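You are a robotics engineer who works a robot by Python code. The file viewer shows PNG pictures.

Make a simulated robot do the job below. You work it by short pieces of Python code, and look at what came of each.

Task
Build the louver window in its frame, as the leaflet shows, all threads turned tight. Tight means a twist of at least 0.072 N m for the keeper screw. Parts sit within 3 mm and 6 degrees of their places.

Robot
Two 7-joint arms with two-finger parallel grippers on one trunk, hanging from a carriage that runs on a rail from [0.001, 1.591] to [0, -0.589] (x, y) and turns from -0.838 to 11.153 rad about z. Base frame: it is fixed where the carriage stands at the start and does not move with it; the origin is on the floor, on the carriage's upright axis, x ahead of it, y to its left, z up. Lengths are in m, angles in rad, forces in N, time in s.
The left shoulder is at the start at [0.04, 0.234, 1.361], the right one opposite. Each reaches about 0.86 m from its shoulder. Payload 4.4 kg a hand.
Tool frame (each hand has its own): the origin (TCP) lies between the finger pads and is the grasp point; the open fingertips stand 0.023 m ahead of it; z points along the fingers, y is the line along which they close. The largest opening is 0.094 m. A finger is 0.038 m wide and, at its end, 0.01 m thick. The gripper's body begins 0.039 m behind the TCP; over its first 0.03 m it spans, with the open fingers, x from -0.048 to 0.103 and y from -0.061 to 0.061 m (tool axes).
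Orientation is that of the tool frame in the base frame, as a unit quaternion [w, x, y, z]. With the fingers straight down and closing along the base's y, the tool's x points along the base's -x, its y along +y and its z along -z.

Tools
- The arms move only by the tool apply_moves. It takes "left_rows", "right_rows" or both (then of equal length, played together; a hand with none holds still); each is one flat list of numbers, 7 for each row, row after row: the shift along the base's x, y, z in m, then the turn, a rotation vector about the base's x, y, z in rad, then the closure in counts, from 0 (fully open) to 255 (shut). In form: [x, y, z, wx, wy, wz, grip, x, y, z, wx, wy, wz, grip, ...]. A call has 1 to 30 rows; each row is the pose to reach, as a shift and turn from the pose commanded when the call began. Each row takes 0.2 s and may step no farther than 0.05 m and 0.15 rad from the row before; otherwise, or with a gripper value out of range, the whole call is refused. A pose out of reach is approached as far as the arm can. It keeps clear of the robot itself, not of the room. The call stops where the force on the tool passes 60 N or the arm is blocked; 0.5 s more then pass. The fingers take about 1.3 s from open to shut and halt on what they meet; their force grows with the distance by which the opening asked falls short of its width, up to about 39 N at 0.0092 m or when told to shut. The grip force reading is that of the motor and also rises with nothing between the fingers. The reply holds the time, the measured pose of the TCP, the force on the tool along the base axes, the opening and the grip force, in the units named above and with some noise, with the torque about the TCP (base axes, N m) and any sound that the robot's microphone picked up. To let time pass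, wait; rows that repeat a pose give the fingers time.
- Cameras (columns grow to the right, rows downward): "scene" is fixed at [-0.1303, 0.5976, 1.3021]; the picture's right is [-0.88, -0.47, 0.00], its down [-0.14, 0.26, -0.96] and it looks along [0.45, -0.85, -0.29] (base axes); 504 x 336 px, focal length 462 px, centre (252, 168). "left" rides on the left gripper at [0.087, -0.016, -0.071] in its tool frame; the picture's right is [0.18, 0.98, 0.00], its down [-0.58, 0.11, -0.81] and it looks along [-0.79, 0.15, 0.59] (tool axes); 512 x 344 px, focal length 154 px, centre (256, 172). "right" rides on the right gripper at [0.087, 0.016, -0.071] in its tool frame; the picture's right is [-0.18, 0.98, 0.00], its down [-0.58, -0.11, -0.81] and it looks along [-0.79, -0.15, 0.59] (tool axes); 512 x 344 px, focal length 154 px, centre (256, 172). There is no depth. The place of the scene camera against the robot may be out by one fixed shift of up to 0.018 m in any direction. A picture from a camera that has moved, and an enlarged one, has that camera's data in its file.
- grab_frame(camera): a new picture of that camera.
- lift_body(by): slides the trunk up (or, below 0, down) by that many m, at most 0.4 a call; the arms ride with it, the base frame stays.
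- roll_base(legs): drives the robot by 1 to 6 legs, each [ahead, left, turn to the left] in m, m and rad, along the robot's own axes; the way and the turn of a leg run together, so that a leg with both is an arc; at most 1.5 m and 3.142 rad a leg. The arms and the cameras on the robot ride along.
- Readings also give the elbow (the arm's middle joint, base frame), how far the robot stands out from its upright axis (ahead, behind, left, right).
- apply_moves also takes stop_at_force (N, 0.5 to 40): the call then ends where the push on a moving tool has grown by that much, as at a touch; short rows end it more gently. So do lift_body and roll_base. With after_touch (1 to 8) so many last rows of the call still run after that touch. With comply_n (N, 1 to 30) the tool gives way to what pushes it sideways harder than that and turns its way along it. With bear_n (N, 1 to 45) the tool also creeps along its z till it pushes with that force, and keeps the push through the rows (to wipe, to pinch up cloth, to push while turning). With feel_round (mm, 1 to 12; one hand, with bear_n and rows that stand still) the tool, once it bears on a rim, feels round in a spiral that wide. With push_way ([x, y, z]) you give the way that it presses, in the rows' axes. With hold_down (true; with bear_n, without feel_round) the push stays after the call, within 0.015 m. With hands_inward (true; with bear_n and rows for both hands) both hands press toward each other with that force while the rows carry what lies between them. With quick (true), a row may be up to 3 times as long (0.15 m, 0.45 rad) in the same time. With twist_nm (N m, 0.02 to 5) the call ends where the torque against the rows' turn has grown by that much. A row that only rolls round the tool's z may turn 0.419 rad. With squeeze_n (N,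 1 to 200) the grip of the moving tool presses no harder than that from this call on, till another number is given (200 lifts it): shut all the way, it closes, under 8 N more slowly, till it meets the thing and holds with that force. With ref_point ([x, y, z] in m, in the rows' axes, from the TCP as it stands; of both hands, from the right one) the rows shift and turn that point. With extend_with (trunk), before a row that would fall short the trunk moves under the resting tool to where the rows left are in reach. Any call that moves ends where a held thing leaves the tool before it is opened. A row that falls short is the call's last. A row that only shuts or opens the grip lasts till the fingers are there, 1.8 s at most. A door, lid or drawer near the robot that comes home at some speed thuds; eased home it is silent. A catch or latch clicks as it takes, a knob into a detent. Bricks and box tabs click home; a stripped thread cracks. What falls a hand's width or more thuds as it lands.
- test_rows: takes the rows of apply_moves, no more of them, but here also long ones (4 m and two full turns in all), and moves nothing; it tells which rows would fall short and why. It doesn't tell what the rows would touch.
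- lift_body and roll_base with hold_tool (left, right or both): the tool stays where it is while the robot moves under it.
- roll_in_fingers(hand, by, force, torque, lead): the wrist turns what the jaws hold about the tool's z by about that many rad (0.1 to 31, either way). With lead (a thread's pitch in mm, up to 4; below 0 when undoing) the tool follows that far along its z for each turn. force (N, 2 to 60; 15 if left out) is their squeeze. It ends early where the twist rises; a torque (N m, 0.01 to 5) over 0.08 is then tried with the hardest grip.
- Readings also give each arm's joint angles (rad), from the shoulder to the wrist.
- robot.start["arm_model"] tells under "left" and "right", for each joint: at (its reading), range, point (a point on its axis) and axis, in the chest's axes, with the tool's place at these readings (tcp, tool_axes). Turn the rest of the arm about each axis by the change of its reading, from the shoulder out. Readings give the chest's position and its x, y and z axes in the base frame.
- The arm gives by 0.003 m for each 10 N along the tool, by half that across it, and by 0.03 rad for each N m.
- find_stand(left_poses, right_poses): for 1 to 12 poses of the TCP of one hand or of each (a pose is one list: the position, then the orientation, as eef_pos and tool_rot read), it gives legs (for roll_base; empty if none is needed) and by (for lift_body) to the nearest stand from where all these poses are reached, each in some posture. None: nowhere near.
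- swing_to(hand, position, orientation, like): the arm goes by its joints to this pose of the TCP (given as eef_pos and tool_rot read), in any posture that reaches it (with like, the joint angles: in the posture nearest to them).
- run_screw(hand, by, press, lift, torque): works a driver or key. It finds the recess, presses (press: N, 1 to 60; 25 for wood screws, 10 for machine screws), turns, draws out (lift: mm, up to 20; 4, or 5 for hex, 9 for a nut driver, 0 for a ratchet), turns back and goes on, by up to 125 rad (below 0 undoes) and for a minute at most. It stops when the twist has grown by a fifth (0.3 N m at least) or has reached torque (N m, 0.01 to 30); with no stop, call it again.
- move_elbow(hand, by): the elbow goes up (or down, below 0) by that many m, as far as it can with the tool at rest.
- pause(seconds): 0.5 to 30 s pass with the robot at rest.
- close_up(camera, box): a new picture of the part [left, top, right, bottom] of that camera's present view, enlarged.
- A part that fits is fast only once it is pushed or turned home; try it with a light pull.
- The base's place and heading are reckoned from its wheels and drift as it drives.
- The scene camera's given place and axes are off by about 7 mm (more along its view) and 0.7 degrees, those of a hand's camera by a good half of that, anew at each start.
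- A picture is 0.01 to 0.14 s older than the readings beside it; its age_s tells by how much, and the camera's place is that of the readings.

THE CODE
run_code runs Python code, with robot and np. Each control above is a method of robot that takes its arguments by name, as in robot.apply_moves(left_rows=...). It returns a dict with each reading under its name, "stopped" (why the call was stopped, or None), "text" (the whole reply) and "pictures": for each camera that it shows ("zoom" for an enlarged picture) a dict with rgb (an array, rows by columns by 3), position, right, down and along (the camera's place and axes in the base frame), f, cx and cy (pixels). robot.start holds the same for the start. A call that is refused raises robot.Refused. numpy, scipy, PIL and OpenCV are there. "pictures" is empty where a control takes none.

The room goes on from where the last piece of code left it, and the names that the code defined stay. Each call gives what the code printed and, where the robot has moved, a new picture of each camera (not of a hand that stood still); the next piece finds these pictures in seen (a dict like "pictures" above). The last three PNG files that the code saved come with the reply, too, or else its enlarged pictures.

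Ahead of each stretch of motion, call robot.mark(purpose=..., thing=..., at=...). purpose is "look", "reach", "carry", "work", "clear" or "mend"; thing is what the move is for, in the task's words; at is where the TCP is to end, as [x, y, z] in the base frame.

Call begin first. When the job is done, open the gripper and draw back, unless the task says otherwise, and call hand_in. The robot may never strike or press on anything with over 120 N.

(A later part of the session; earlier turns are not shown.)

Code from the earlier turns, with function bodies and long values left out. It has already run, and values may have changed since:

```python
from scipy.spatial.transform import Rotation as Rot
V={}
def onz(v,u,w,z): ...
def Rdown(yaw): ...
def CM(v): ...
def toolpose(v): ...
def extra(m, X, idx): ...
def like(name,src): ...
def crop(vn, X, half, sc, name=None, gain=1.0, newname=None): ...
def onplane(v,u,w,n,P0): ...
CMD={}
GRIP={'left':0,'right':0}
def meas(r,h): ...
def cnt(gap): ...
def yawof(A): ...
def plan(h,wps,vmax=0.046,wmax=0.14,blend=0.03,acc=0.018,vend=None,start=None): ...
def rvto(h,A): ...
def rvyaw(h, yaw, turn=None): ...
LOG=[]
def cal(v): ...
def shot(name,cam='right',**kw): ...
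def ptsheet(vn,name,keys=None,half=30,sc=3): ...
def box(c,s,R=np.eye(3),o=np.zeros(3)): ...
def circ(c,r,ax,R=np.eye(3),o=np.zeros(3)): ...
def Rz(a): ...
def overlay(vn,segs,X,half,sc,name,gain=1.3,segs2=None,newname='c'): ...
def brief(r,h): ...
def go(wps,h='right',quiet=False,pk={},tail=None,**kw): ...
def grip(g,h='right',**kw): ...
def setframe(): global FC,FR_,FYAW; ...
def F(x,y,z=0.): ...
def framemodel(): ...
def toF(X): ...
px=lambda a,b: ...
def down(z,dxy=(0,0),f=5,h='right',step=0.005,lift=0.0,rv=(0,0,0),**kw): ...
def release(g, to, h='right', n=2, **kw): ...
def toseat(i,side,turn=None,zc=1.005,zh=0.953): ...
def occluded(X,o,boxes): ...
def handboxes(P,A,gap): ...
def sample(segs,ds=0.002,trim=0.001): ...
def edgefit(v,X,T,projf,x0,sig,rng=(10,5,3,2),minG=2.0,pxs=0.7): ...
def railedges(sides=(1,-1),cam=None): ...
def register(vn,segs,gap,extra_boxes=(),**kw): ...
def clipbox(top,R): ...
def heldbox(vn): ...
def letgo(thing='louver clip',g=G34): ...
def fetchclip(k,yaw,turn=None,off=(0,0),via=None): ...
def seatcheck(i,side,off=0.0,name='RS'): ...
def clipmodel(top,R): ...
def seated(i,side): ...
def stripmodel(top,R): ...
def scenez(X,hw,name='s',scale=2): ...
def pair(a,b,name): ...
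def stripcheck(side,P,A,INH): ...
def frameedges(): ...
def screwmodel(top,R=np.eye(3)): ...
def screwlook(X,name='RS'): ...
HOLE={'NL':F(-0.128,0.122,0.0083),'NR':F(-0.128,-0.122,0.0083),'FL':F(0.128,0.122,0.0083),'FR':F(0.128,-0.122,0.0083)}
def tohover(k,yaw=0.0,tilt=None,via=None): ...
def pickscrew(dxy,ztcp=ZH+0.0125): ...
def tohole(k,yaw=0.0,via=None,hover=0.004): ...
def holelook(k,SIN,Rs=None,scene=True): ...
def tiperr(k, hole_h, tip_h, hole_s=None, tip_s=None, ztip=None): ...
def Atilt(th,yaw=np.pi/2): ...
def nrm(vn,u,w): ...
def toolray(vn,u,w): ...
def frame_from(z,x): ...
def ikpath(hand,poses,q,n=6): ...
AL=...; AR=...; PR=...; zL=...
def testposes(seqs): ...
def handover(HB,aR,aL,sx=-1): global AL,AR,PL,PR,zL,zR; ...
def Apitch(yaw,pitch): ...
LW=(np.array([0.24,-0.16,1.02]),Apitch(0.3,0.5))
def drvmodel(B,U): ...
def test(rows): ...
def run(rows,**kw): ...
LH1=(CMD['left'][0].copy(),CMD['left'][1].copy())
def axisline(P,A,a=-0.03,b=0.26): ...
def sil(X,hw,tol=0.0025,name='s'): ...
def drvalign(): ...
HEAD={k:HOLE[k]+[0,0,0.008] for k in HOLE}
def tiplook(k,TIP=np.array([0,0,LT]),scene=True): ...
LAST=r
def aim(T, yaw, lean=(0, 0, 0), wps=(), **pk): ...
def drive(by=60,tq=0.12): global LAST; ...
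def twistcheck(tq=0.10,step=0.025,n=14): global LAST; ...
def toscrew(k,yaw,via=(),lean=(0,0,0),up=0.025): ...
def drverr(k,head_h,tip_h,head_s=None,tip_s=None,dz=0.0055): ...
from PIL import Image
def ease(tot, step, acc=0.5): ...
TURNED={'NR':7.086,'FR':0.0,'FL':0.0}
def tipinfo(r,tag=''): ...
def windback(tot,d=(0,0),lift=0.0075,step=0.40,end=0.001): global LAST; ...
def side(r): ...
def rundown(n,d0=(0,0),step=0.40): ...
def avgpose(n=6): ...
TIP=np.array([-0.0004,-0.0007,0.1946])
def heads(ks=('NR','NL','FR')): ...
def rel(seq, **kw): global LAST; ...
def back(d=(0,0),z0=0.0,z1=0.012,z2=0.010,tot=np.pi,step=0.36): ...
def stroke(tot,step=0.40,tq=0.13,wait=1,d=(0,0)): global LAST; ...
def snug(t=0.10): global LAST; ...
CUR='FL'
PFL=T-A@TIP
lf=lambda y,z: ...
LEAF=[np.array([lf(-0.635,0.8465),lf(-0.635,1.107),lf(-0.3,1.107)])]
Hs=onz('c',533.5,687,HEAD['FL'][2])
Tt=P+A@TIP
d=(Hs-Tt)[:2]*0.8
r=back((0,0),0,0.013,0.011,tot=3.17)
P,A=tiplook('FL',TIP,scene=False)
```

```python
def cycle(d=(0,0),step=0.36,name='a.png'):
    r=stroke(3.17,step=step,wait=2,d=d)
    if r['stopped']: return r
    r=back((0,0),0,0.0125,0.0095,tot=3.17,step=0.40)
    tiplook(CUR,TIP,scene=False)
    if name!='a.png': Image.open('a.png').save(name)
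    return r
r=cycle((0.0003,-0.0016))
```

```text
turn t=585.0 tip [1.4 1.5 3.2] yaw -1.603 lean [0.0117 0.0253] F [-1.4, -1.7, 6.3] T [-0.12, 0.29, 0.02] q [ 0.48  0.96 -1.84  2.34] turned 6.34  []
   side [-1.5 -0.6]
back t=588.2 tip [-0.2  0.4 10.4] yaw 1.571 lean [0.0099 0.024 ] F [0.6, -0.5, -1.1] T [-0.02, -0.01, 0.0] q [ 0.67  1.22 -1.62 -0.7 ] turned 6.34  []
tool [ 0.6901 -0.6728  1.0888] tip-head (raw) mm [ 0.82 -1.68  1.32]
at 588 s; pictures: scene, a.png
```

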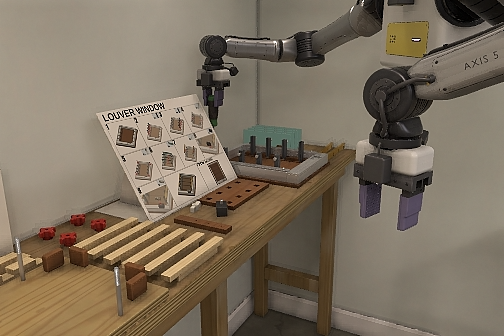

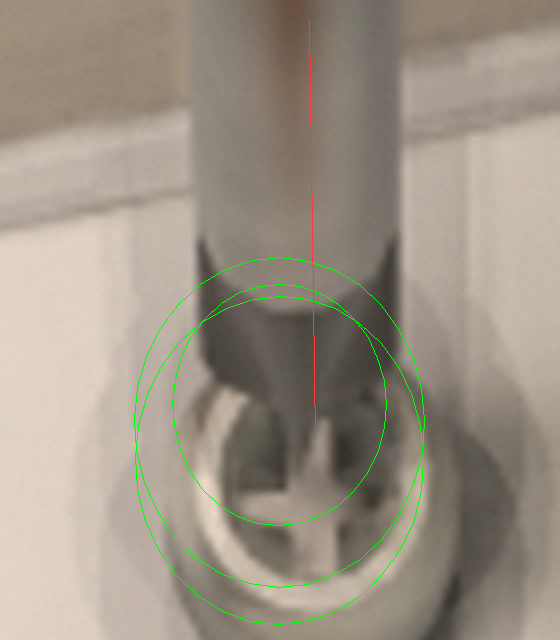

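```python
ims=[]
for i,d in enumerate([(0.0001,-0.0005),(0,0),(0,0)]):
    r=cycle(d); ims.append(Image.open('a.png').copy())
    if r['stopped']: break
o=Image.new('RGB',(560*len(ims),640))
for i,m in enumerate(ims): o.paste(m,(560*i,0))
o.resize((o.width*2//3,o.height*2//3)).save('a.png')
```

```text
turn t=591.1 tip [ 0.2 -0.7  2.1] yaw -1.599 lean [0.0074 0.0239] F [-1.6, -0.8, 7.0] T [0.0, 0.28, 0.01] q [ 0.48  0.96 -1.84  2.34] turned 9.51  []
   side [-1.5  0. ]
back t=594.4 tip [ 1.4 -0.2  9.5] yaw 1.571 lean [0.0085 0.0255] F [-0.6, -0.3, -0.6] T [0.03, 0.02, -0.02] q [ 0.67  1.22 -1.62 -0.71] turned 9.51  []
tool [ 0.6908 -0.6731  1.0887] tip-head (raw) mm [ 1.07 -1.75  1.22]
turn t=597.4 tip [-0.   0.7  3. ] yaw -1.599 lean [0.0017 0.0212] F [-2.4, -1.7, 7.1] T [-0.17, 0.46, 0.03] q [ 0.49  0.95 -1.85  2.33] turned 12.68  []
   side [-2.4 -0.9]
back t=600.4 tip [0.7 0.7 9.3] yaw 1.574 lean [0.007  0.0212] F [-0.5, -0.5, -2.2] T [0.0, 0.02, -0.02] q [ 0.67  1.22 -1.62 -0.71] turned 12.68  []
tool [ 0.6901 -0.6713  1.0873] tip-head (raw) mm [ 0.13  0.07 -0.12]
turn t=603.3 tip [ 0.5 -0.7  1.2] yaw -1.599 lean [0.006  0.0225] F [-2.1, -0.4, 6.8] T [-0.17, 0.38, 0.0] q [ 0.48  0.95 -1.84  2.33] turned 15.86  []
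   side [-2.  -0.9]
back t=606.3 tip [1.8 1.2 7.4] yaw 1.574 lean [0.007  0.0241] F [-0.1, 0.1, -1.1] T [-0.01, -0.02, -0.01] q [ 0.67  1.22 -1.62 -0.71] turned 15.86  []
tool [ 0.6911 -0.671   1.0881] tip-head (raw) mm [1.41 0.89 0.64]
at 606 s; pictures: scene, a.png
```

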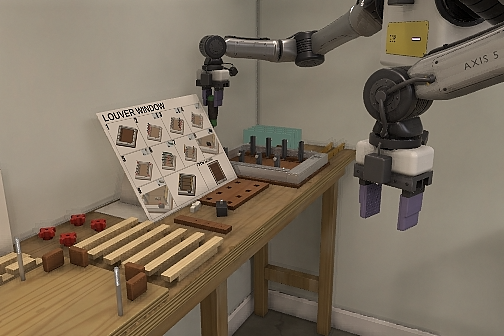

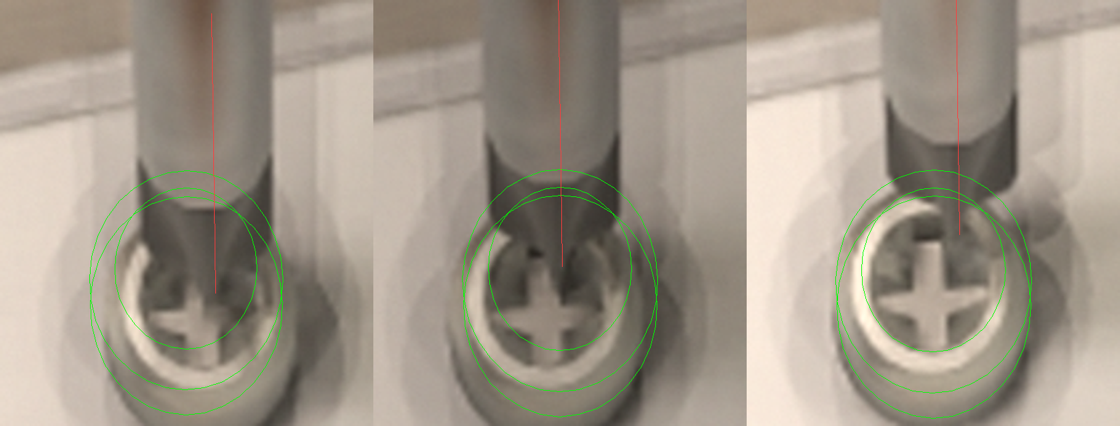

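```python
def cycles(ds,steps=None):
    ims=[]
    for i,d in enumerate(ds):
        r=cycle(d,step=steps[i] if steps else 0.36); ims.append(Image.open('a.png').copy())
        if r['stopped']: break
    o=Image.new('RGB',(560*len(ims),640))
    for i,m in enumerate(ims): o.paste(m,(560*i,0))
    o.resize((o.width*2//3,o.height*2//3)).save('a.png'); return r
r=cycles([(-0.0012,-0.0024),(-0.0004,-0.0007),(-0.0004,-0.0007)],[0.36,0.36,0.25])
```

```text
turn t=609.2 tip [ 0.8 -0.7  3. ] yaw -1.599 lean [0.0075 0.0296] F [-0.9, -0.5, 6.4] T [0.02, 0.29, 0.03] q [ 0.48  0.96 -1.83  2.33] turned 19.03  []
   side [-1.5  0.1]
back t=612.3 tip [-0.1 -2.4  7.3] yaw 1.571 lean [0.0085 0.0226] F [-0.1, -0.4, -0.4] T [0.05, -0.04, 0.0] q [ 0.66  1.22 -1.61 -0.71] turned 19.03  []
tool [ 0.6899 -0.6736  1.0863] tip-head (raw) mm [-0.   -2.09 -1.14]
turn t=615.2 tip [0.2 0.8 1.3] yaw -1.596 lean [0.0089 0.0338] F [-1.9, 0.2, 6.3] T [0.04, 0.24, 0.03] q [ 0.47  0.96 -1.83  2.33] turned 22.20  []
   side [-1.2  0.2]
back t=618.3 tip [ 0.7 -1.8  7.1] yaw 1.571 lean [0.0156 0.0212] F [-0.4, 0.1, -1.2] T [0.01, 0.03, 0.01] q [ 0.66  1.22 -1.61 -0.7 ] turned 22.20  []
tool [ 0.6884 -0.6718  1.0859] tip-head (raw) mm [ 0.15 -0.65 -1.55]
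turn t=622.0 tip [ 0.3 -1.2  0.5] yaw -1.603 lean [0.0147 0.0337] F [-1.5, 0.6, 6.4] T [0.05, 0.17, 0.04] q [ 0.47  0.97 -1.82  2.34] turned 25.37  []
   side [-0.9  0.3]
back t=625.1 tip [-0.5 -3.8  8. ] yaw 1.574 lean [0.0085 0.017 ] F [-0.2, -0.2, -1.0] T [0.02, 0.02, 0.0] q [ 0.66  1.22 -1.61 -0.71] turned 25.37  []
tool [ 0.6899 -0.6735  1.0878] tip-head (raw) mm [ 0.05 -2.45  0.37]
at 625 s; pictures: scene, a.png
```

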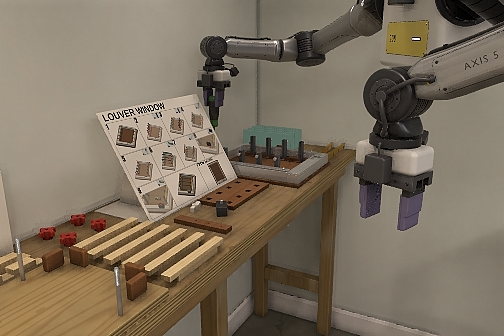

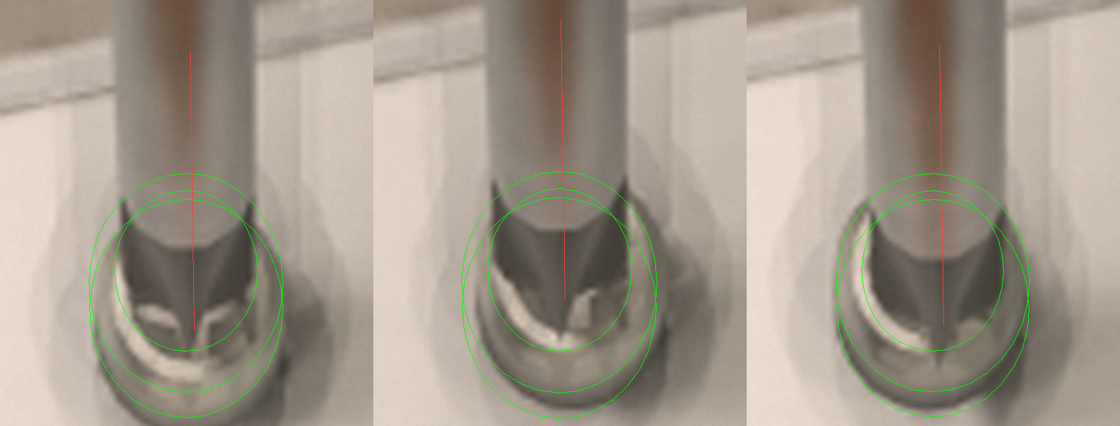

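```python
r=rel([(0,0.0018,0,0),(0,0.0032,-0.0005,0)])
P,A=tiplook('FL',TIP,scene=False)
```

```text
tool [ 0.6909 -0.6699  1.085 ] tip-head (raw) mm [ 1.17  1.13 -2.46]
at 626 s; pictures: scene, right, a.png
```

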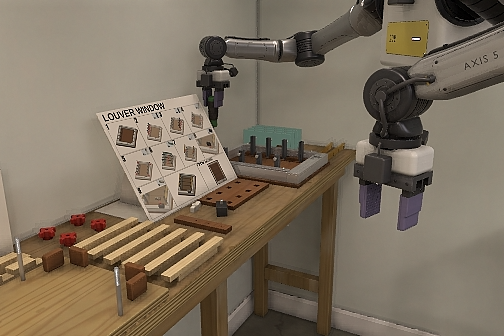

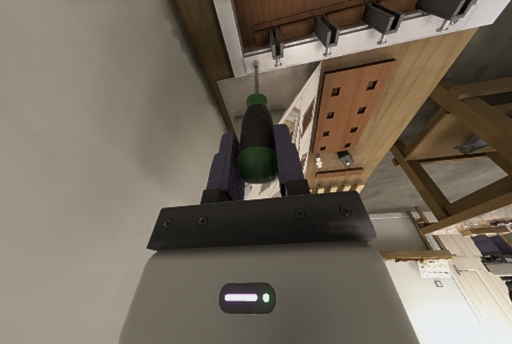

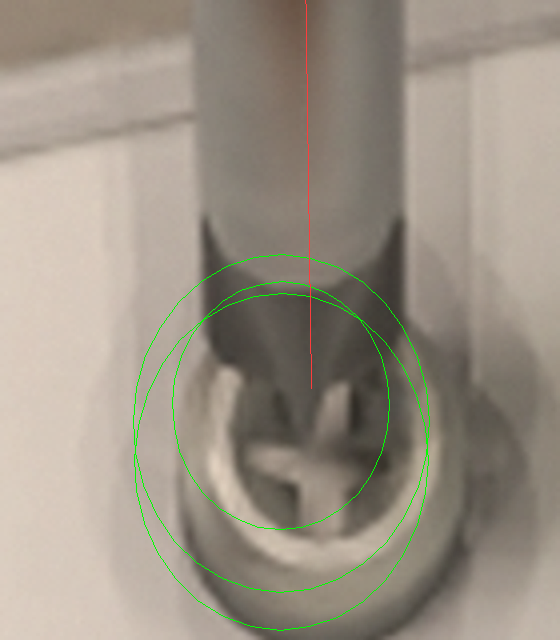

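```python
def slowcycle(d=(0,0),s1=0.06):
    r=stroke(1.55,step=s1,tq=0.11,wait=3,d=d)
    if not r['stopped'] and r['right_ft_torque'][2]<0.09:
        r=stroke(1.62,step=0.056,tq=0.11,wait=0)
    if not r['stopped'] and r['right_ft_torque'][2]<0.09:
        r=back((0,0),0,0.0125,0.0095,tot=3.17,step=0.40)
    tiplook(CUR,TIP,scene=False); return r
r=slowcycle((0.0003,-0.0003),0.08)
```

```text
turn t=631.0 tip [ 0.8 -1.6  1. ] yaw 0.026 lean [0.0077 0.0201] F [-0.4, -1.3, 6.0] T [-0.3, 0.04, -0.01] q [ 0.57  1.12 -1.7   0.8 ] turned 26.92  []
   side [-0.2 -1.6]
turn t=637.3 tip [ 0.5 -1.9  1. ] yaw -0.911 lean [0.0124 0.0207] F [1.2, -0.7, 0.3] T [-0.09, -0.1, 0.01] q [ 0.52  1.03 -1.77  1.7 ] turned 27.85 stopped in row 18 (right hand): the torque grew by the amount asked; the commanded pose is now the measured one []
   side [ 0.5 -0.5]
tool [ 0.6903 -0.67    1.0804] tip-head (raw) mm [-0.2  -0.48 -7.08]
at 637 s; pictures: scene, right, a.png
```

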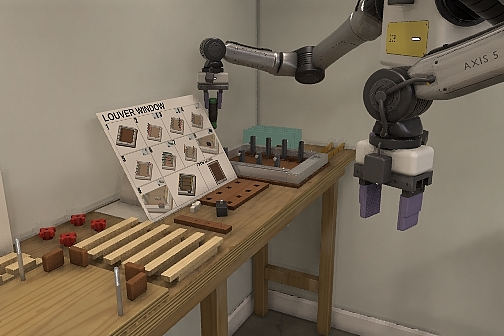

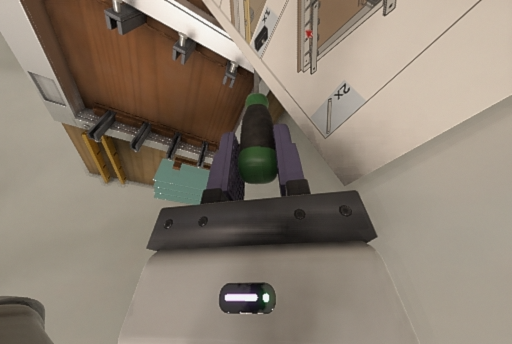

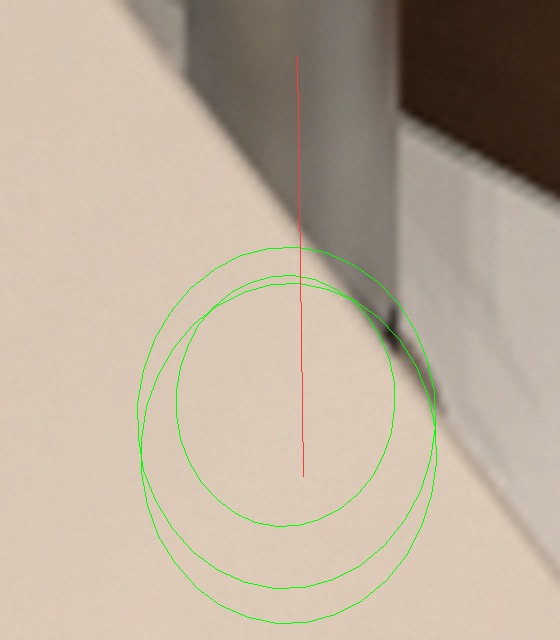

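```python
r=snug(0.12)
if not r['stopped'] and r['right_ft_torque'][2]<0.08:
    r=stroke(0.6,step=0.05,tq=0.13,wait=0)
```

```text
snug t=639.2 tip [-0.2 -2.4  0.8] yaw -1.027 lean [0.0071 0.0167] F [-0.3, -1.1, 8.3] T [-0.09, 0.19, 0.07] q [ 0.52  1.02 -1.78  1.8 ] turned 27.97  []
turn t=644.8 tip [-0.  0.  1.] yaw -1.622 lean [0.0034 0.0225] F [-0.7, -0.7, 9.3] T [-0.19, 0.29, 0.14] q [ 0.48  0.94 -1.84  2.35] turned 28.56  []
   side [-1.5 -1. ]
at 645 s; pictures: scene, right
```

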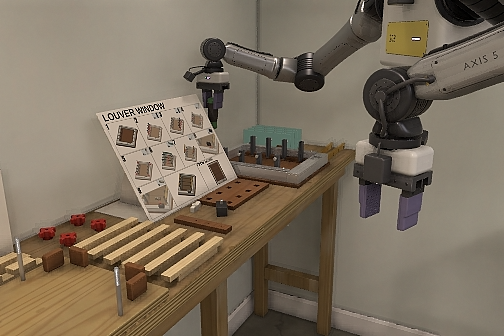

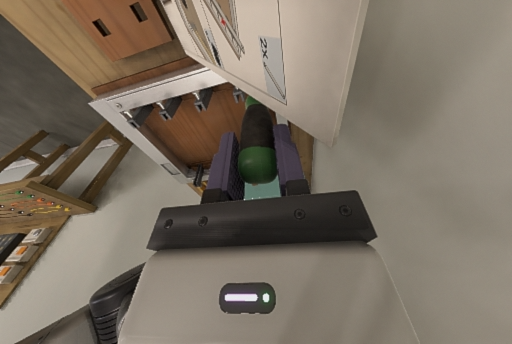

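```python
ts=[LAST['right_ft_torque'][2]]
for i in range(3):
    r=robot.pause(seconds=0.5); ts.append(r['right_ft_torque'][2])
LAST=r; print(ts,np.mean(ts)); print([l for l in r['text'].split('\n') if 'mean' in l])
```

```text
[0.14, 0.13, 0.1, 0.13] 0.125
['left_mean force: [0.11, -0.12, -0.19]', 'right_mean force: [-1.24, -0.94, 8.36]']
at 646 s; pictures: scene
```

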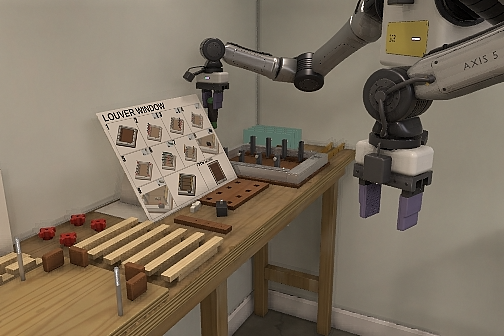

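```python
def snug(t=0.10,wait=2):
    global LAST
    P,A=CMD['right']; T=P+A@TIP; ax=A[:,2]; y0=yawof(meas(LAST,'right')[1]); rows=[]
    n=int(np.ceil(t/0.045))
    for a in [0]*wait+list(np.linspace(0,t,n+1)[1:]): rows+=[0,0,0]+list(ax*a)+[255]
    r=robot.apply_moves(right_rows=[float(x) for x in rows],bear_n=8,twist_nm=0.22,ref_point=[float(x) for x in A@TIP]); LAST=r; LOG.append(r)
    Pm,Am=meas(r,'right'); TURNED[CUR]+=y0-yawof(Am); A2=Rot.from_rotvec(ax*t).as_matrix()@A; P2=T-A2@TIP; P2[2]=Pm[2]-0.0006*r['right_force'][2]
    CMD['right']=(Pm,Am) if r['stopped'] else (P2,A2); tipinfo(r,'snug'); return r
r=snug(0.2,0)
```

```text
snug t=648.7 tip [0.  0.2 1. ] yaw -1.822 lean [0.0013 0.0212] F [-1.5, -0.5, 8.4] T [-0.04, 0.3, 0.17] q [ 0.48  0.91 -1.87  2.53] turned 28.76  []
at 649 s; pictures: scene, right
```

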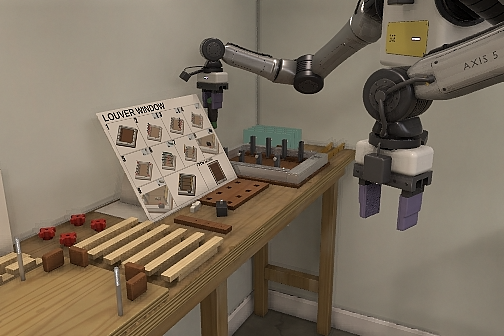

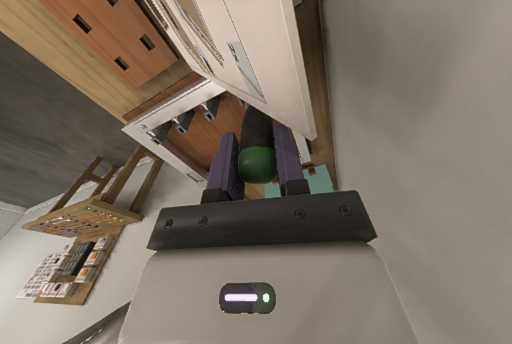

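```python
CUR='NL'
p=CMD['right'][0]; T=HOLE['NL']+[0.0008,-0.0003,0.0045+0.0045]
A=Rdown(1.27); P=T-A@TIP
rv=rvto('right',A); n=np.linalg.norm(rv)
if rv[2]<0: rv=rv/n*(n-2*np.pi)
print(rv,P)
robot.mark(purpose='carry',thing='screwdriver',at=list(P))
r=go([(p+[0,0,0.016],np.array([0,0,0.08]),None),(p+[-0.002,-0.003,0.065],rv*0.1,None),(P+[0,0,0.045],rv,None),(P,None,None)],pk=dict(blend=[0.004,0.012,0.014],vmax=0.04,wmax=0.145,acc=0.012,vend=0.005))
HEAD['NL']=HOLE['NL']+[0,0,0.0048]
P,A=tiplook('NL',TIP)
```

```text
[-0.0198 -0.0317  3.101 ] [ 0.4363 -0.6664  1.0885]
R t=654.8 pos [ 0.4351 -0.6655  1.0889] yaw 1.2742 tilt [0.0004 0.0028] err [-1.2  0.9  0.4] F [0.3, 0.3, -1.1] T [0.0, -0.01, 0.01] gap 0.0283 gf 35.6 elbow [ 0.4  -0.99  1.3 ] q [ 0.24  1.4  -0.61  2.45  1.18 -1.47  0.28] chest z 1.3707
tool [ 0.4354 -0.6648  1.0881] tip-head (raw) mm [-0.25  1.12  3.75]
at 655 s; pictures: scene, right, a.png
```

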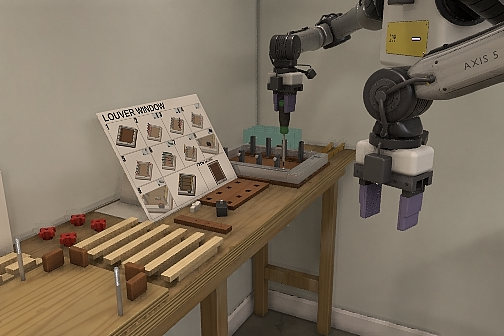

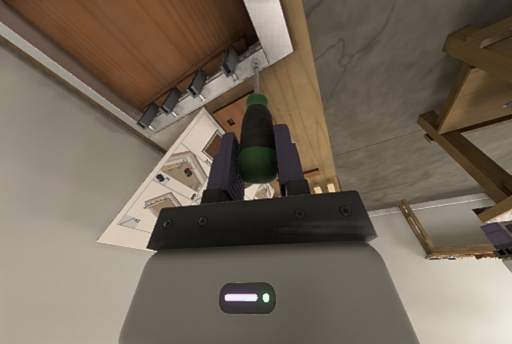

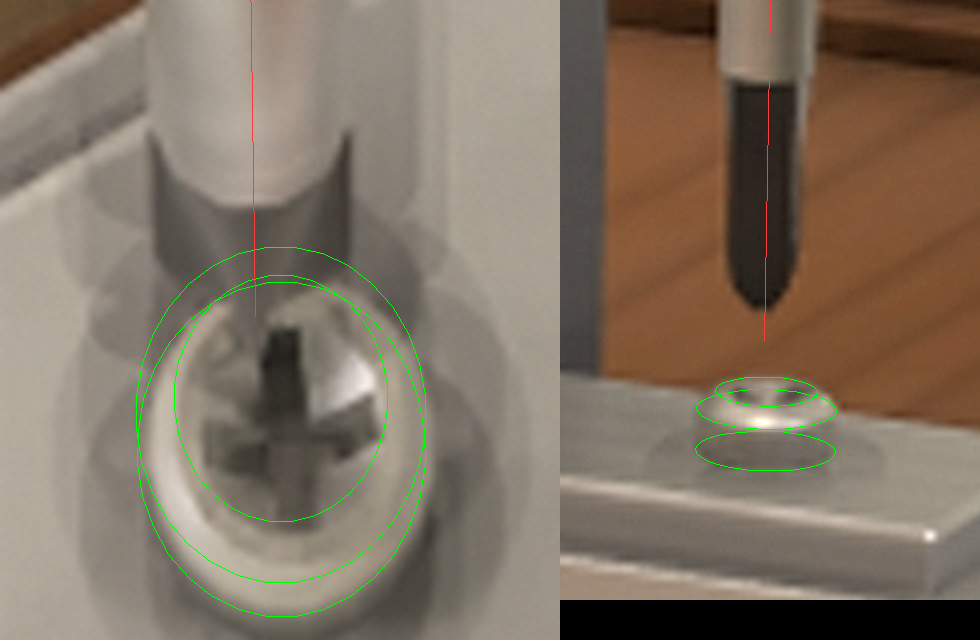

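```python
robot.mark(purpose='work',thing='keeper screw',at=[0.4368,-0.668,1.080])
TURNED['NL']=0
r=rel([(0.0005,-0.0015,-0.002,0),(0.0005,-0.0015,-0.006,0)])
r=snug(0.2,3)
P,A=tiplook('NL',TIP)
```

```text
snug t=658.4 tip [0.9 1.  1.6] yaw 1.073 lean [-0.0034 -0.002 ] F [-1.7, 0.0, 8.5] T [0.02, 0.17, 0.05] q [ 0.21  1.16 -1.47  0.47] turned 0.20  []
tool [ 0.4368 -0.6657  1.0794] tip-head (raw) mm [ 0.6  -0.45 -4.9 ]
at 658 s; pictures: scene, right, a.png
```

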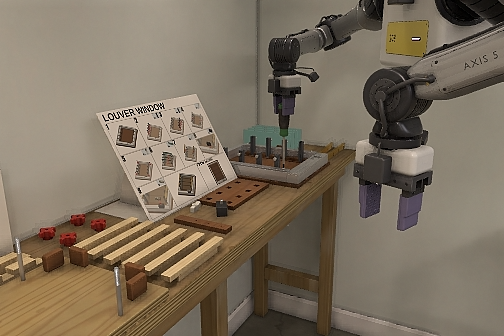

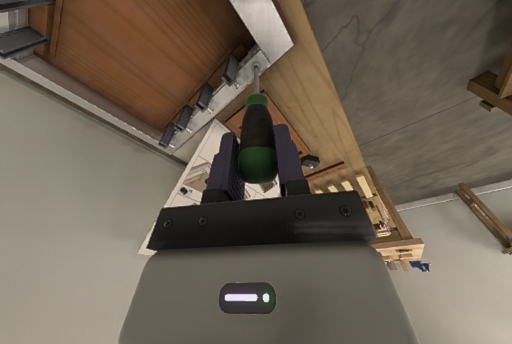

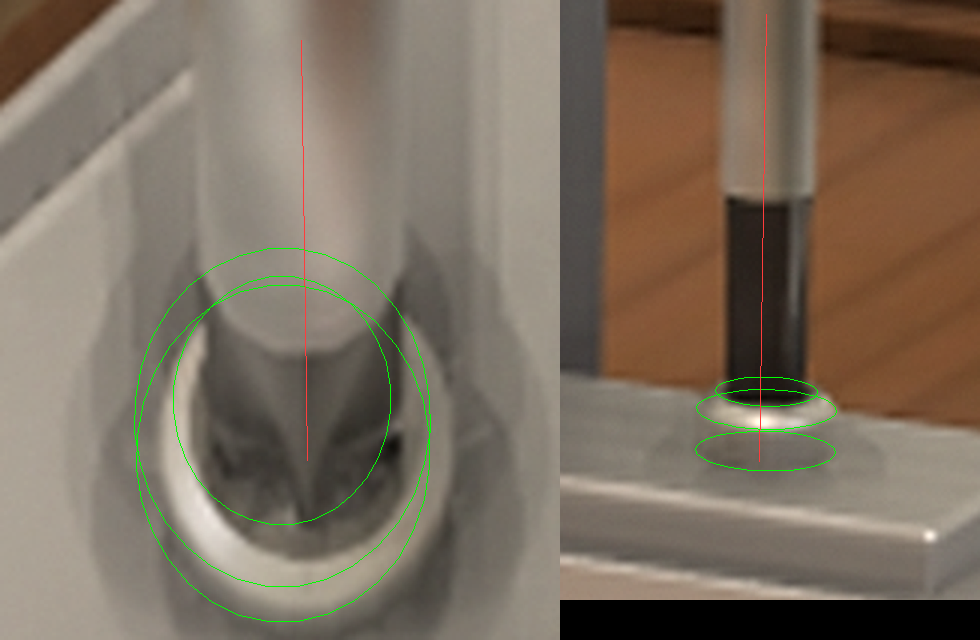

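```python
for t in (0.25,0.25,0.2):
    r=snug(t,0)
    if r['stopped'] or r['right_ft_torque'][2]>=0.145: break
P,A=tiplook('NL',TIP)
```

```text
snug t=659.9 tip [ 1.7 -1.3  1.7] yaw 0.825 lean [ 0.0008 -0.0018] F [-0.5, 0.1, 5.4] T [-0.01, 0.18, 0.02] q [ 0.2   1.15 -1.47  0.72] turned 0.45  []
snug t=661.5 tip [ 1.7 -1.   2.7] yaw 0.572 lean [-0.0058 -0.0017] F [-0.9, -0.1, 4.2] T [0.02, 0.15, 0.02] q [ 0.18  1.16 -1.48  0.96] turned 0.70  []
snug t=663.0 tip [ 1.7 -0.7  2.6] yaw 0.374 lean [-0.0059 -0.0011] F [-0.4, -0.1, 8.3] T [0.04, 0.14, -0.03] q [ 0.17  1.16 -1.48  1.16] turned 0.90  []
tool [ 0.4379 -0.6652  1.0803] tip-head (raw) mm [ 0.93 -0.48 -4.  ]
at 663 s; pictures: scene, right, a.png
```

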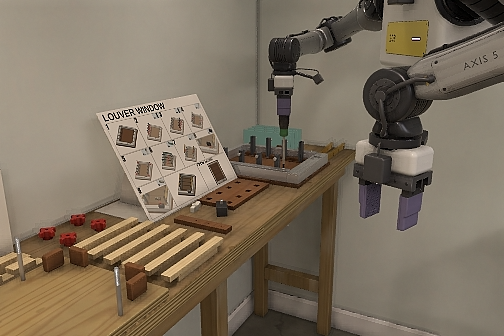

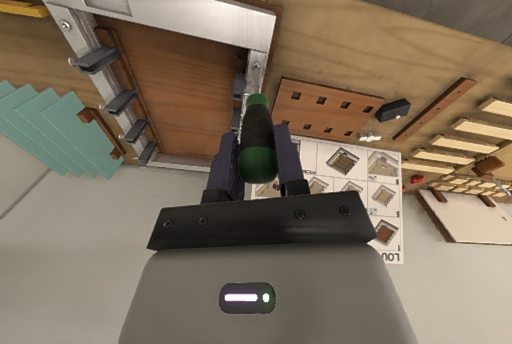

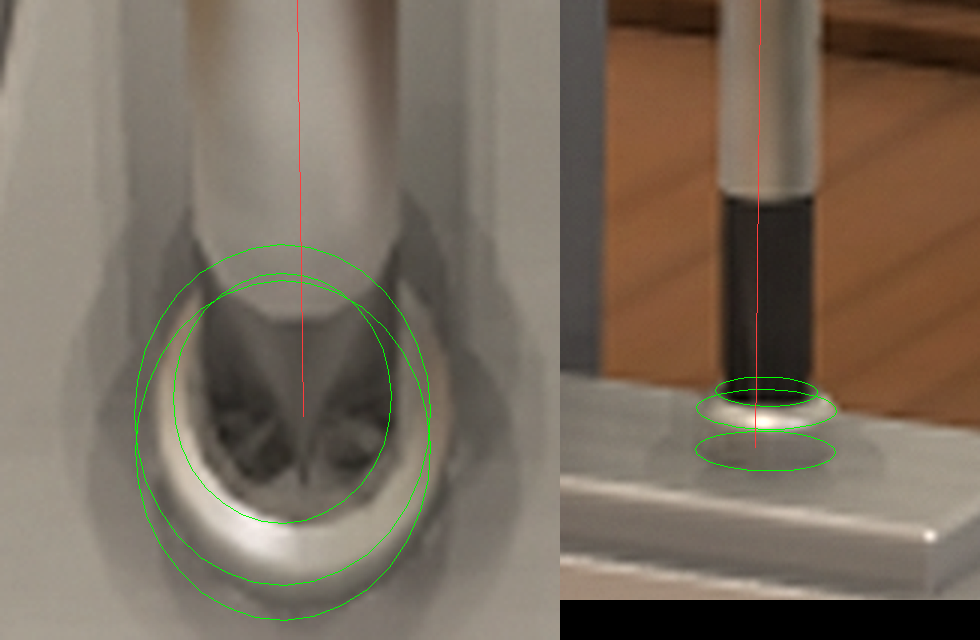

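```python
r=snug(0.8,0)
P,A=tiplook('NL',TIP)
```

```text
snug t=667.1 tip [ 0.6 -1.1  0.2] yaw -0.429 lean [0. 0.] F [0.0, -0.6, 7.7] T [-0.02, 0.06, 0.12] q [ 0.11  1.15 -1.5   1.96] turned 1.70  []
tool [ 0.4385 -0.6664  1.0796] tip-head (raw) mm [ 1.91 -1.38 -4.76]
at 667 s; pictures: scene, right, a.png
```

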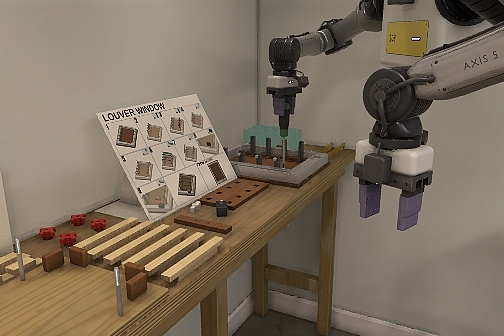

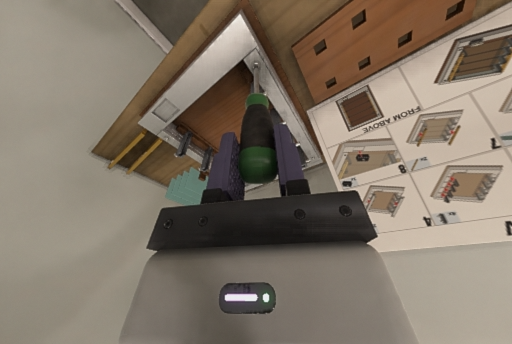

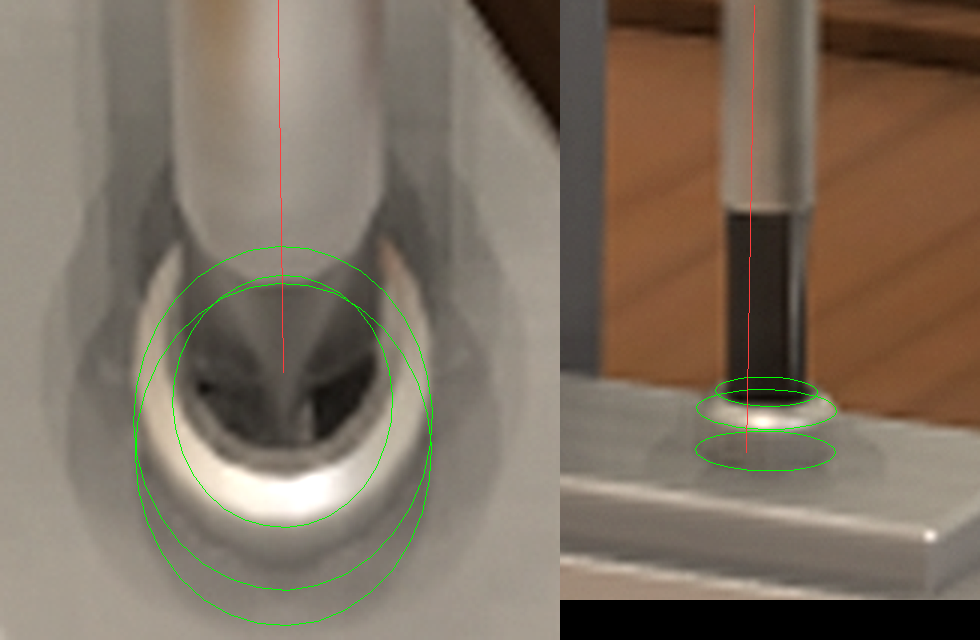

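```python
r=snug(0.17,0)
for n in ['RH2','RH1','LW','PL','AL','zL','LH1','PR','AR','BT','PARK','PICKPOSE','APICK','DB','DU','G48','G46']:
    print(n,globals().get(n))
```

```text
snug t=668.4 tip [ 0.2 -0.7  1.5] yaw -0.595 lean [-0.0032  0.0031] F [-0.5, -0.7, 8.2] T [-0.11, 0.12, 0.11] q [ 0.1   1.15 -1.5   2.12] turned 1.87  []
RH2 (array([ 0.3996, -0.4402,  1.0945]), array([[-0.8915, -0.4529, -0.0076],
       [-0.4529,  0.8916, -0.0038],
       [ 0.0085,  0.0001, -1.    ]]))
RH1 (array([ 0.4025, -0.4517,  1.086 ]), array([[-0.    , -0.9781, -0.2079],
       [-0.    , -0.2079,  0.9781],
       [-1.    , -0.    , -0.    ]]))
LW (array([ 0.24, -0.16,  1.02]), array([[-0.8384, -0.2955,  0.458 ],
       [-0.2593,  0.9553,  0.1417],
       [-0.4794,  0.    , -0.8776]]))
PL [ 0.3915 -0.4347  1.042 ]
AL [[ 0.      0.5299  0.848 ]
 [ 0.      0.848  -0.5299]
 [-1.      0.      0.    ]]
zL [ 0.848  -0.5299  0.    ]
LH1 (array([ 0.3906, -0.4353,  1.0412]), array([[-0.    ,  0.5299,  0.848 ],
       [ 0.    ,  0.848 , -0.5299],
       [-1.    , -0.    , -0.    ]]))
PR [ 0.4025 -0.4517  1.086 ]
AR [[ 0.     -0.9781 -0.2079]
 [ 0.     -0.2079  0.9781]
 [-1.     -0.      0.    ]]
BT [ 0.3988 -0.442   1.108 ]
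PARK (array([ 0.  , -0.05,  1.05]), array([[-0.3624, -0.932 ,  0.    ],
       [-0.932 ,  0.3624,  0.    ],
       [-0.    ,  0.    , -1.    ]]))
PICKPOSE (array([ 0.5208, -0.9746,  0.8687]), array([[ 0.0041, -1.    , -0.0002],
       [-0.9987, -0.0041,  0.0514],
       [-0.0514,  0.    , -0.9987]]))
APICK [[ 0.0041 -1.     -0.0002]
 [-0.9987 -0.0041  0.0514]
 [-0.0514  0.     -0.9987]]
DB [ 0.5207 -0.951   0.8584]
DU [ 0.0041 -0.9987 -0.0514]
G48 124.78723404255321
G46 130.21276595744683
at 668 s; pictures: scene, right
```

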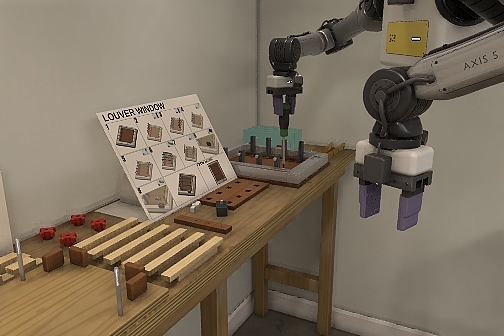

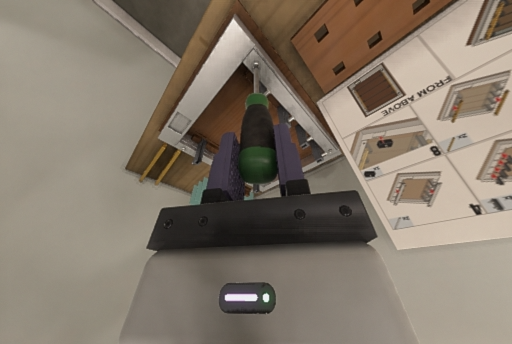

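```python
r=snug(0.22,0)
```

```text
snug t=669.9 tip [ 0.7 -0.1  1.2] yaw -0.818 lean [ 0.001  -0.0026] F [0.0, -1.1, 7.0] T [-0.13, 0.09, 0.09] q [ 0.09  1.14 -1.52  2.34] turned 2.09  []
at 670 s; pictures: scene, right
```

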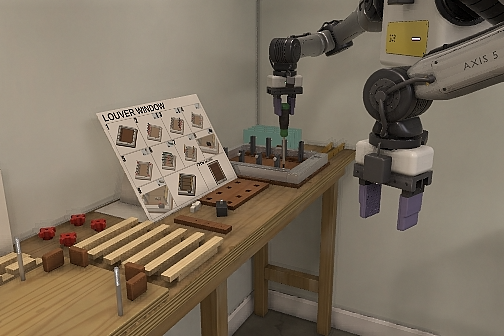

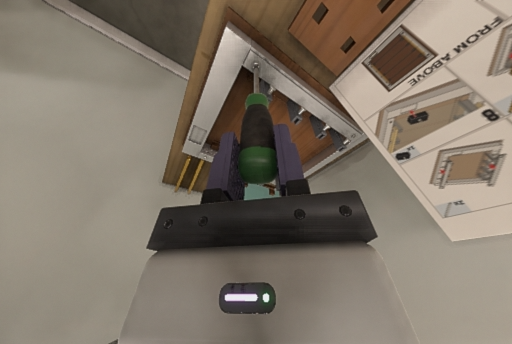

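```python
def torq(n=5):
    global LAST
    ts=[LAST['right_ft_torque'][2]]
    for i in range(n):
        LAST=robot.pause(seconds=0.5); ts.append(LAST['right_ft_torque'][2])
    print(ts,np.mean(ts).round(3))
torq(4)
for l in LOG[-4:]: print([x for x in l['text'].split('\n') if not x.startswith(('left','right_','time','trunk','robot','stands','chest','right joints'))])
P,A=tiplook('NL',TIP)
```

```text
[0.09, 0.05, 0.07, 0.05, 0.07] 0.066
[]
[]
[]
[]
tool [ 0.4375 -0.665   1.08  ] tip-head (raw) mm [ 0.71 -0.55 -4.34]
at 672 s; pictures: scene, a.png
```

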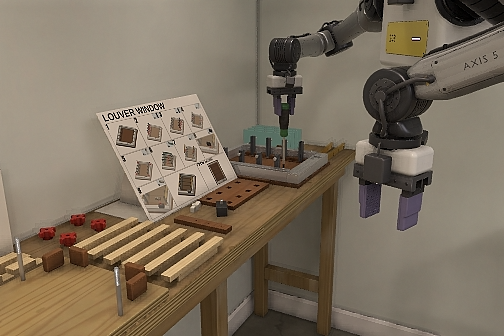

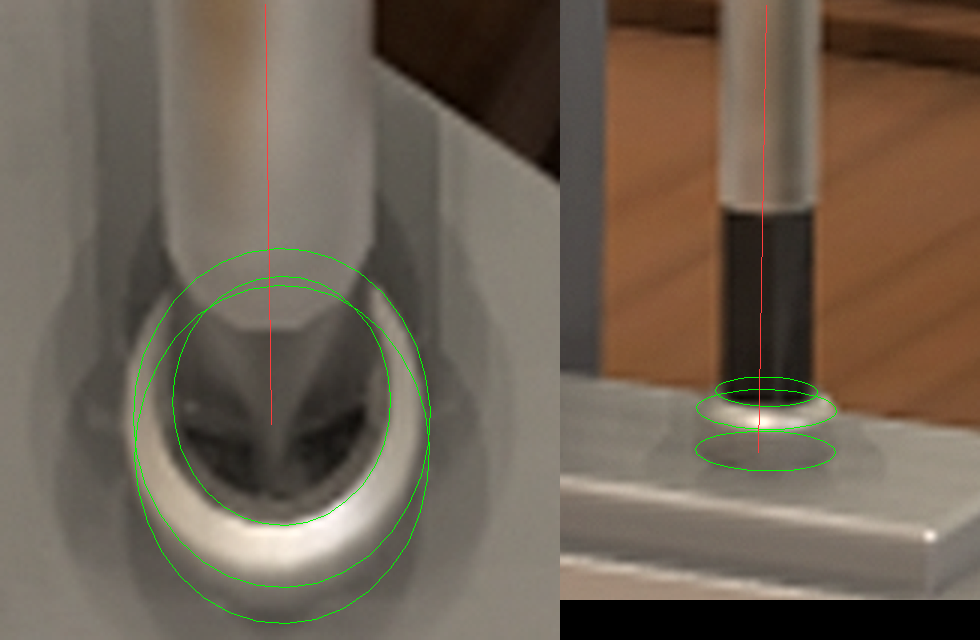

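```python
for t in (0.27,0.27):
    r=snug(t,0)
    print([x for x in r['text'].split('\n') if not x.startswith(('left','right_','time','trunk','robot','stands','chest'))])
    if r['stopped'] or r['right_ft_torque'][2]>=0.15: break
torq(2)
P,A=tiplook('NL',TIP)
```

```text
snug t=675.1 tip [ 0.4 -0.1  1.2] yaw -1.087 lean [-0.0004 -0.0045] F [-1.1, 0.1, 4.7] T [-0.12, 0.02, 0.11] q [ 0.06  1.14 -1.54  2.6 ] turned 2.36  []
["right joints allow a turn about the tool's z of: [0.698, -5.585]"]
snug t=677.4 tip [ 0.2 -0.7  0.2] yaw -1.351 lean [-0.0069 -0.0022] F [-0.8, -0.6, 5.3] T [-0.05, 0.14, 0.22] q [ 0.04  1.15 -1.55  2.86] turned 2.63  []
["right joints allow a turn about the tool's z of: [0.349, -5.934]"]
[0.22, 0.14, 0.12] 0.16
tool [ 0.4392 -0.6643  1.08  ] tip-head (raw) mm [ 1.01  0.58 -4.33]
at 678 s; pictures: scene, right, a.png
```

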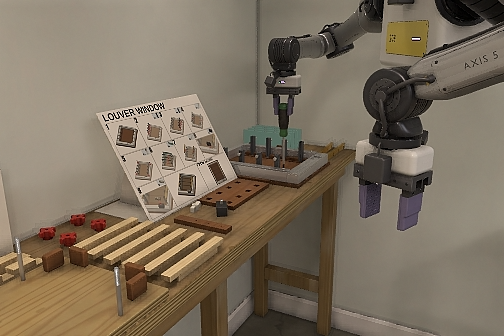

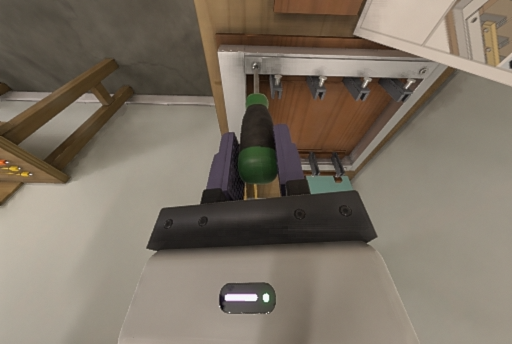

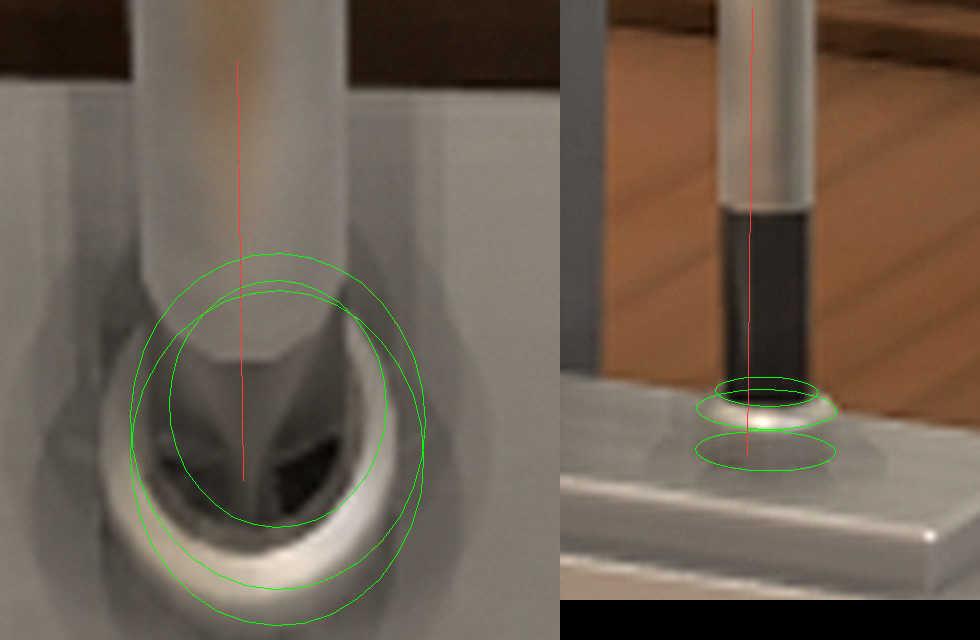

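```python
p=CMD['right'][0]
A2=Rdown(1.55); P2=np.array([0.3988,-0.442,1.096])
rv=rvyaw('right',1.55,+1)
rr=plan('right',[(p+[0,0,0.016],np.array([0,0,0.08]),None),(p+[-0.002,0.004,0.034],rv*0.08,None),(P2+[0,0,0.004],rv*0.92,None),(P2,rv,None)],blend=[0.004,0.012,0.01],vmax=0.045,wmax=0.145,acc=0.014,vend=0.008)
PLp=LH1[0]-zL*0.05
rl=plan('left',[(LW[0],rvto('left',LW[1]),None),(PLp,rvto('left',AL),None)],blend=0.08,vmax=0.04,wmax=0.12,acc=0.012,vend=0.008)
print(len(rr),len(rl))
pad=len(rr)-len(rl)
if pad>0: rl=np.vstack([np.tile(np.r_[np.zeros(6),GRIP['left']],(pad,1)),rl])
print(test({'right':rr,'left':rl}))
q=np.array(LAST['right_joint angles'])
q=ikpath('right',[CMD['right'],(P2,Rdown(0.1)),(P2,A2),(P2+[0,0,0.012],Apitch(1.72,0.6)),(PR+[0,0,0.012],Apitch(1.78,1.2)),(PR,AR)],q)
for l in LOG:
    if 205<l['time_s']<237: print(l['time_s'],l['right_eef_pos'],np.round(l['right_joint angles'],2),l['right_finger_gap'],'L',l['left_eef_pos'],l['left_finger_gap'])
```

```text
24 23
True
   right [ 0.399 -0.442  1.096] err 0.000 [ 0.76  0.61 -0.96  2.22  1.07 -1.98  1.78] elbow [ 0.47 -0.74  1.14]
   right [ 0.399 -0.442  1.096] err 0.000 [ 0.93  0.69 -1.16  2.22  1.16 -1.83  0.41] elbow [ 0.49 -0.75  1.19]
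   right [ 0.399 -0.442  1.108] err 0.000 [ 0.7   0.94 -0.99  2.36  1.06 -1.18  0.1 ] elbow [ 0.46 -0.85  1.19]
   right [ 0.402 -0.452  1.098] err 0.000 [ 0.43  1.11 -0.96  2.27  1.43 -0.34 -0.52] elbow [ 0.42 -0.92  1.2 ]
   right [ 0.402 -0.452  1.086] err 0.000 [-0.04  0.81 -0.45  2.12  2.17 -0.51 -1.46] elbow [ 0.32 -0.92  1.09]
205.1 [0.6934, -0.6726, 0.9306] [ 0.42  0.98 -0.58  1.27  1.38 -1.15 -1.02] 0.0085 L [0.0002, -0.0494, 1.0496] 0.0939
207.6 [0.6919, -0.671, 0.9164] [ 0.42  0.95 -0.59  1.23  1.36 -1.14 -1.05] 0.0085 L [0.0003, -0.0494, 1.0496] 0.0939
209.0 [0.6928, -0.6705, 0.9127] [ 0.42  0.94 -0.59  1.22  1.36 -1.13 -1.06] 0.0085 L [0.0003, -0.0495, 1.0495] 0.0939
209.6 [0.6928, -0.6705, 0.9127] [ 0.42  0.94 -0.59  1.22  1.36 -1.13 -1.06] 0.0146 L [0.0003, -0.0494, 1.0496] 0.0939
212.8 [0.5191, -0.9744, 0.9154] [-0.22  1.68 -0.96  1.59  1.91 -0.38 -1.26] 0.0452 L [0.0003, -0.0494, 1.0496] 0.0939
215.0 [0.5206, -0.9761, 0.869] [-0.21  1.54 -0.93  1.47  1.82 -0.42 -1.26] 0.0326 L [0.0003, -0.0494, 1.0496] 0.0939
218.0 [0.4896, -0.8987, 1.0708] [ 0.08  2.06 -1.16  2.03  2.3  -0.4  -1.5 ] 0.0326 L [0.2405, -0.1596, 1.0188] 0.0531
221.0 [0.4294, -0.6045, 1.1052] [ 0.87  1.61 -1.59  2.29  2.88 -0.32 -1.93] 0.0326 L [0.3064, -0.3151, 1.032] 0.052
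223.8 [0.4001, -0.4532, 1.0871] [ 0.1   0.96 -0.69  2.12  2.55 -0.37 -1.8 ] 0.0326 L [0.3452, -0.4067, 1.0434] 0.052
226.4 [0.4001, -0.4534, 1.0868] [ 0.1   0.96 -0.7   2.12  2.55 -0.36 -1.8 ] 0.0326 L [0.391, -0.4371, 1.0423] 0.0328
227.2 [0.4002, -0.4534, 1.0869] [ 0.1   0.96 -0.7   2.12  2.55 -0.36 -1.8 ] 0.0485 L [0.3909, -0.4372, 1.0419] 0.0327
232.6 [0.3984, -0.4424, 1.1381] [ 1.33  0.75 -1.51  2.26  1.37 -1.6   1.61] 0.0485 L [0.3909, -0.4371, 1.0421] 0.0327
234.0 [0.3987, -0.4415, 1.0946] [ 1.25  0.74 -1.56  2.21  1.28 -1.55  1.58] 0.0485 L [0.391, -0.437, 1.0421] 0.0327
235.6 [0.3985, -0.4411, 1.0954] [ 1.25  0.74 -1.56  2.21  1.28 -1.55  1.58] 0.0287 L [0.3909, -0.4372, 1.042] 0.0327
236.6 [0.3986, -0.4412, 1.0951] [ 1.25  0.74 -1.56  2.21  1.27 -1.55  1.58] 0.0287 L [0.3909, -0.4372, 1.0421] 0.0517
at 678 s; pictures: scene
```

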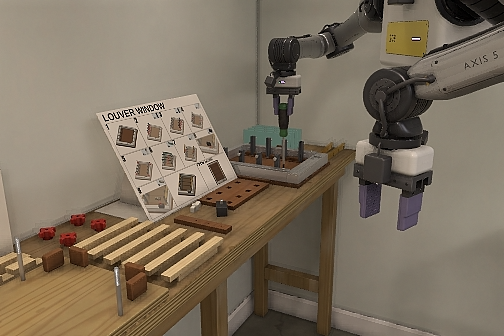

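```python
robot.mark(purpose='carry',thing='screwdriver',at=list(P2))
r=run({'right':rr,'left':rl})
v=shot('L20','left')
P,A=meas(r,'right'); B=P+A@np.array([0,0,-0.011]); U=A[:,2]
a=overlay('L20',drvmodel(B,U),B+U*0.06,(400,380),1,'a.png',1.2)
```

```text
R t=683.6 pos [ 0.398  -0.4408  1.0977] yaw 1.5567 tilt [-0.0028  0.    ] err [-0.8  1.2  1.7] F [0.8, 0.5, -0.6] T [-0.02, 0.0, 0.02] gap 0.0283 gf 35.0 elbow [ 0.5  -0.75  1.22] q [ 1.01  0.71 -1.28  2.21  1.18 -1.74  0.44] chest z 1.368
L t=683.6 pos [ 0.3473 -0.4115  1.0426] yaw -3.0969 tilt [-1.9078  0.4941] err [-0.9 -2.7  1.4] F [0.1, 0.9, 0.2] T [-0.02, 0.02, 0.04] gap 0.0517 gf 0.1 elbow [-0.05 -0.13  1.04] q [ 0.36  0.43 -1.23  1.94 -0.48 -0.14  0.96] chest z 1.368
L20 tool [ 0.3471 -0.4103  1.0408] yaw -2.8557 tilt [-1.8708  0.2541] err [-1.  -1.5 -0.4]
at 684 s; pictures: scene, right, left, a.png
```

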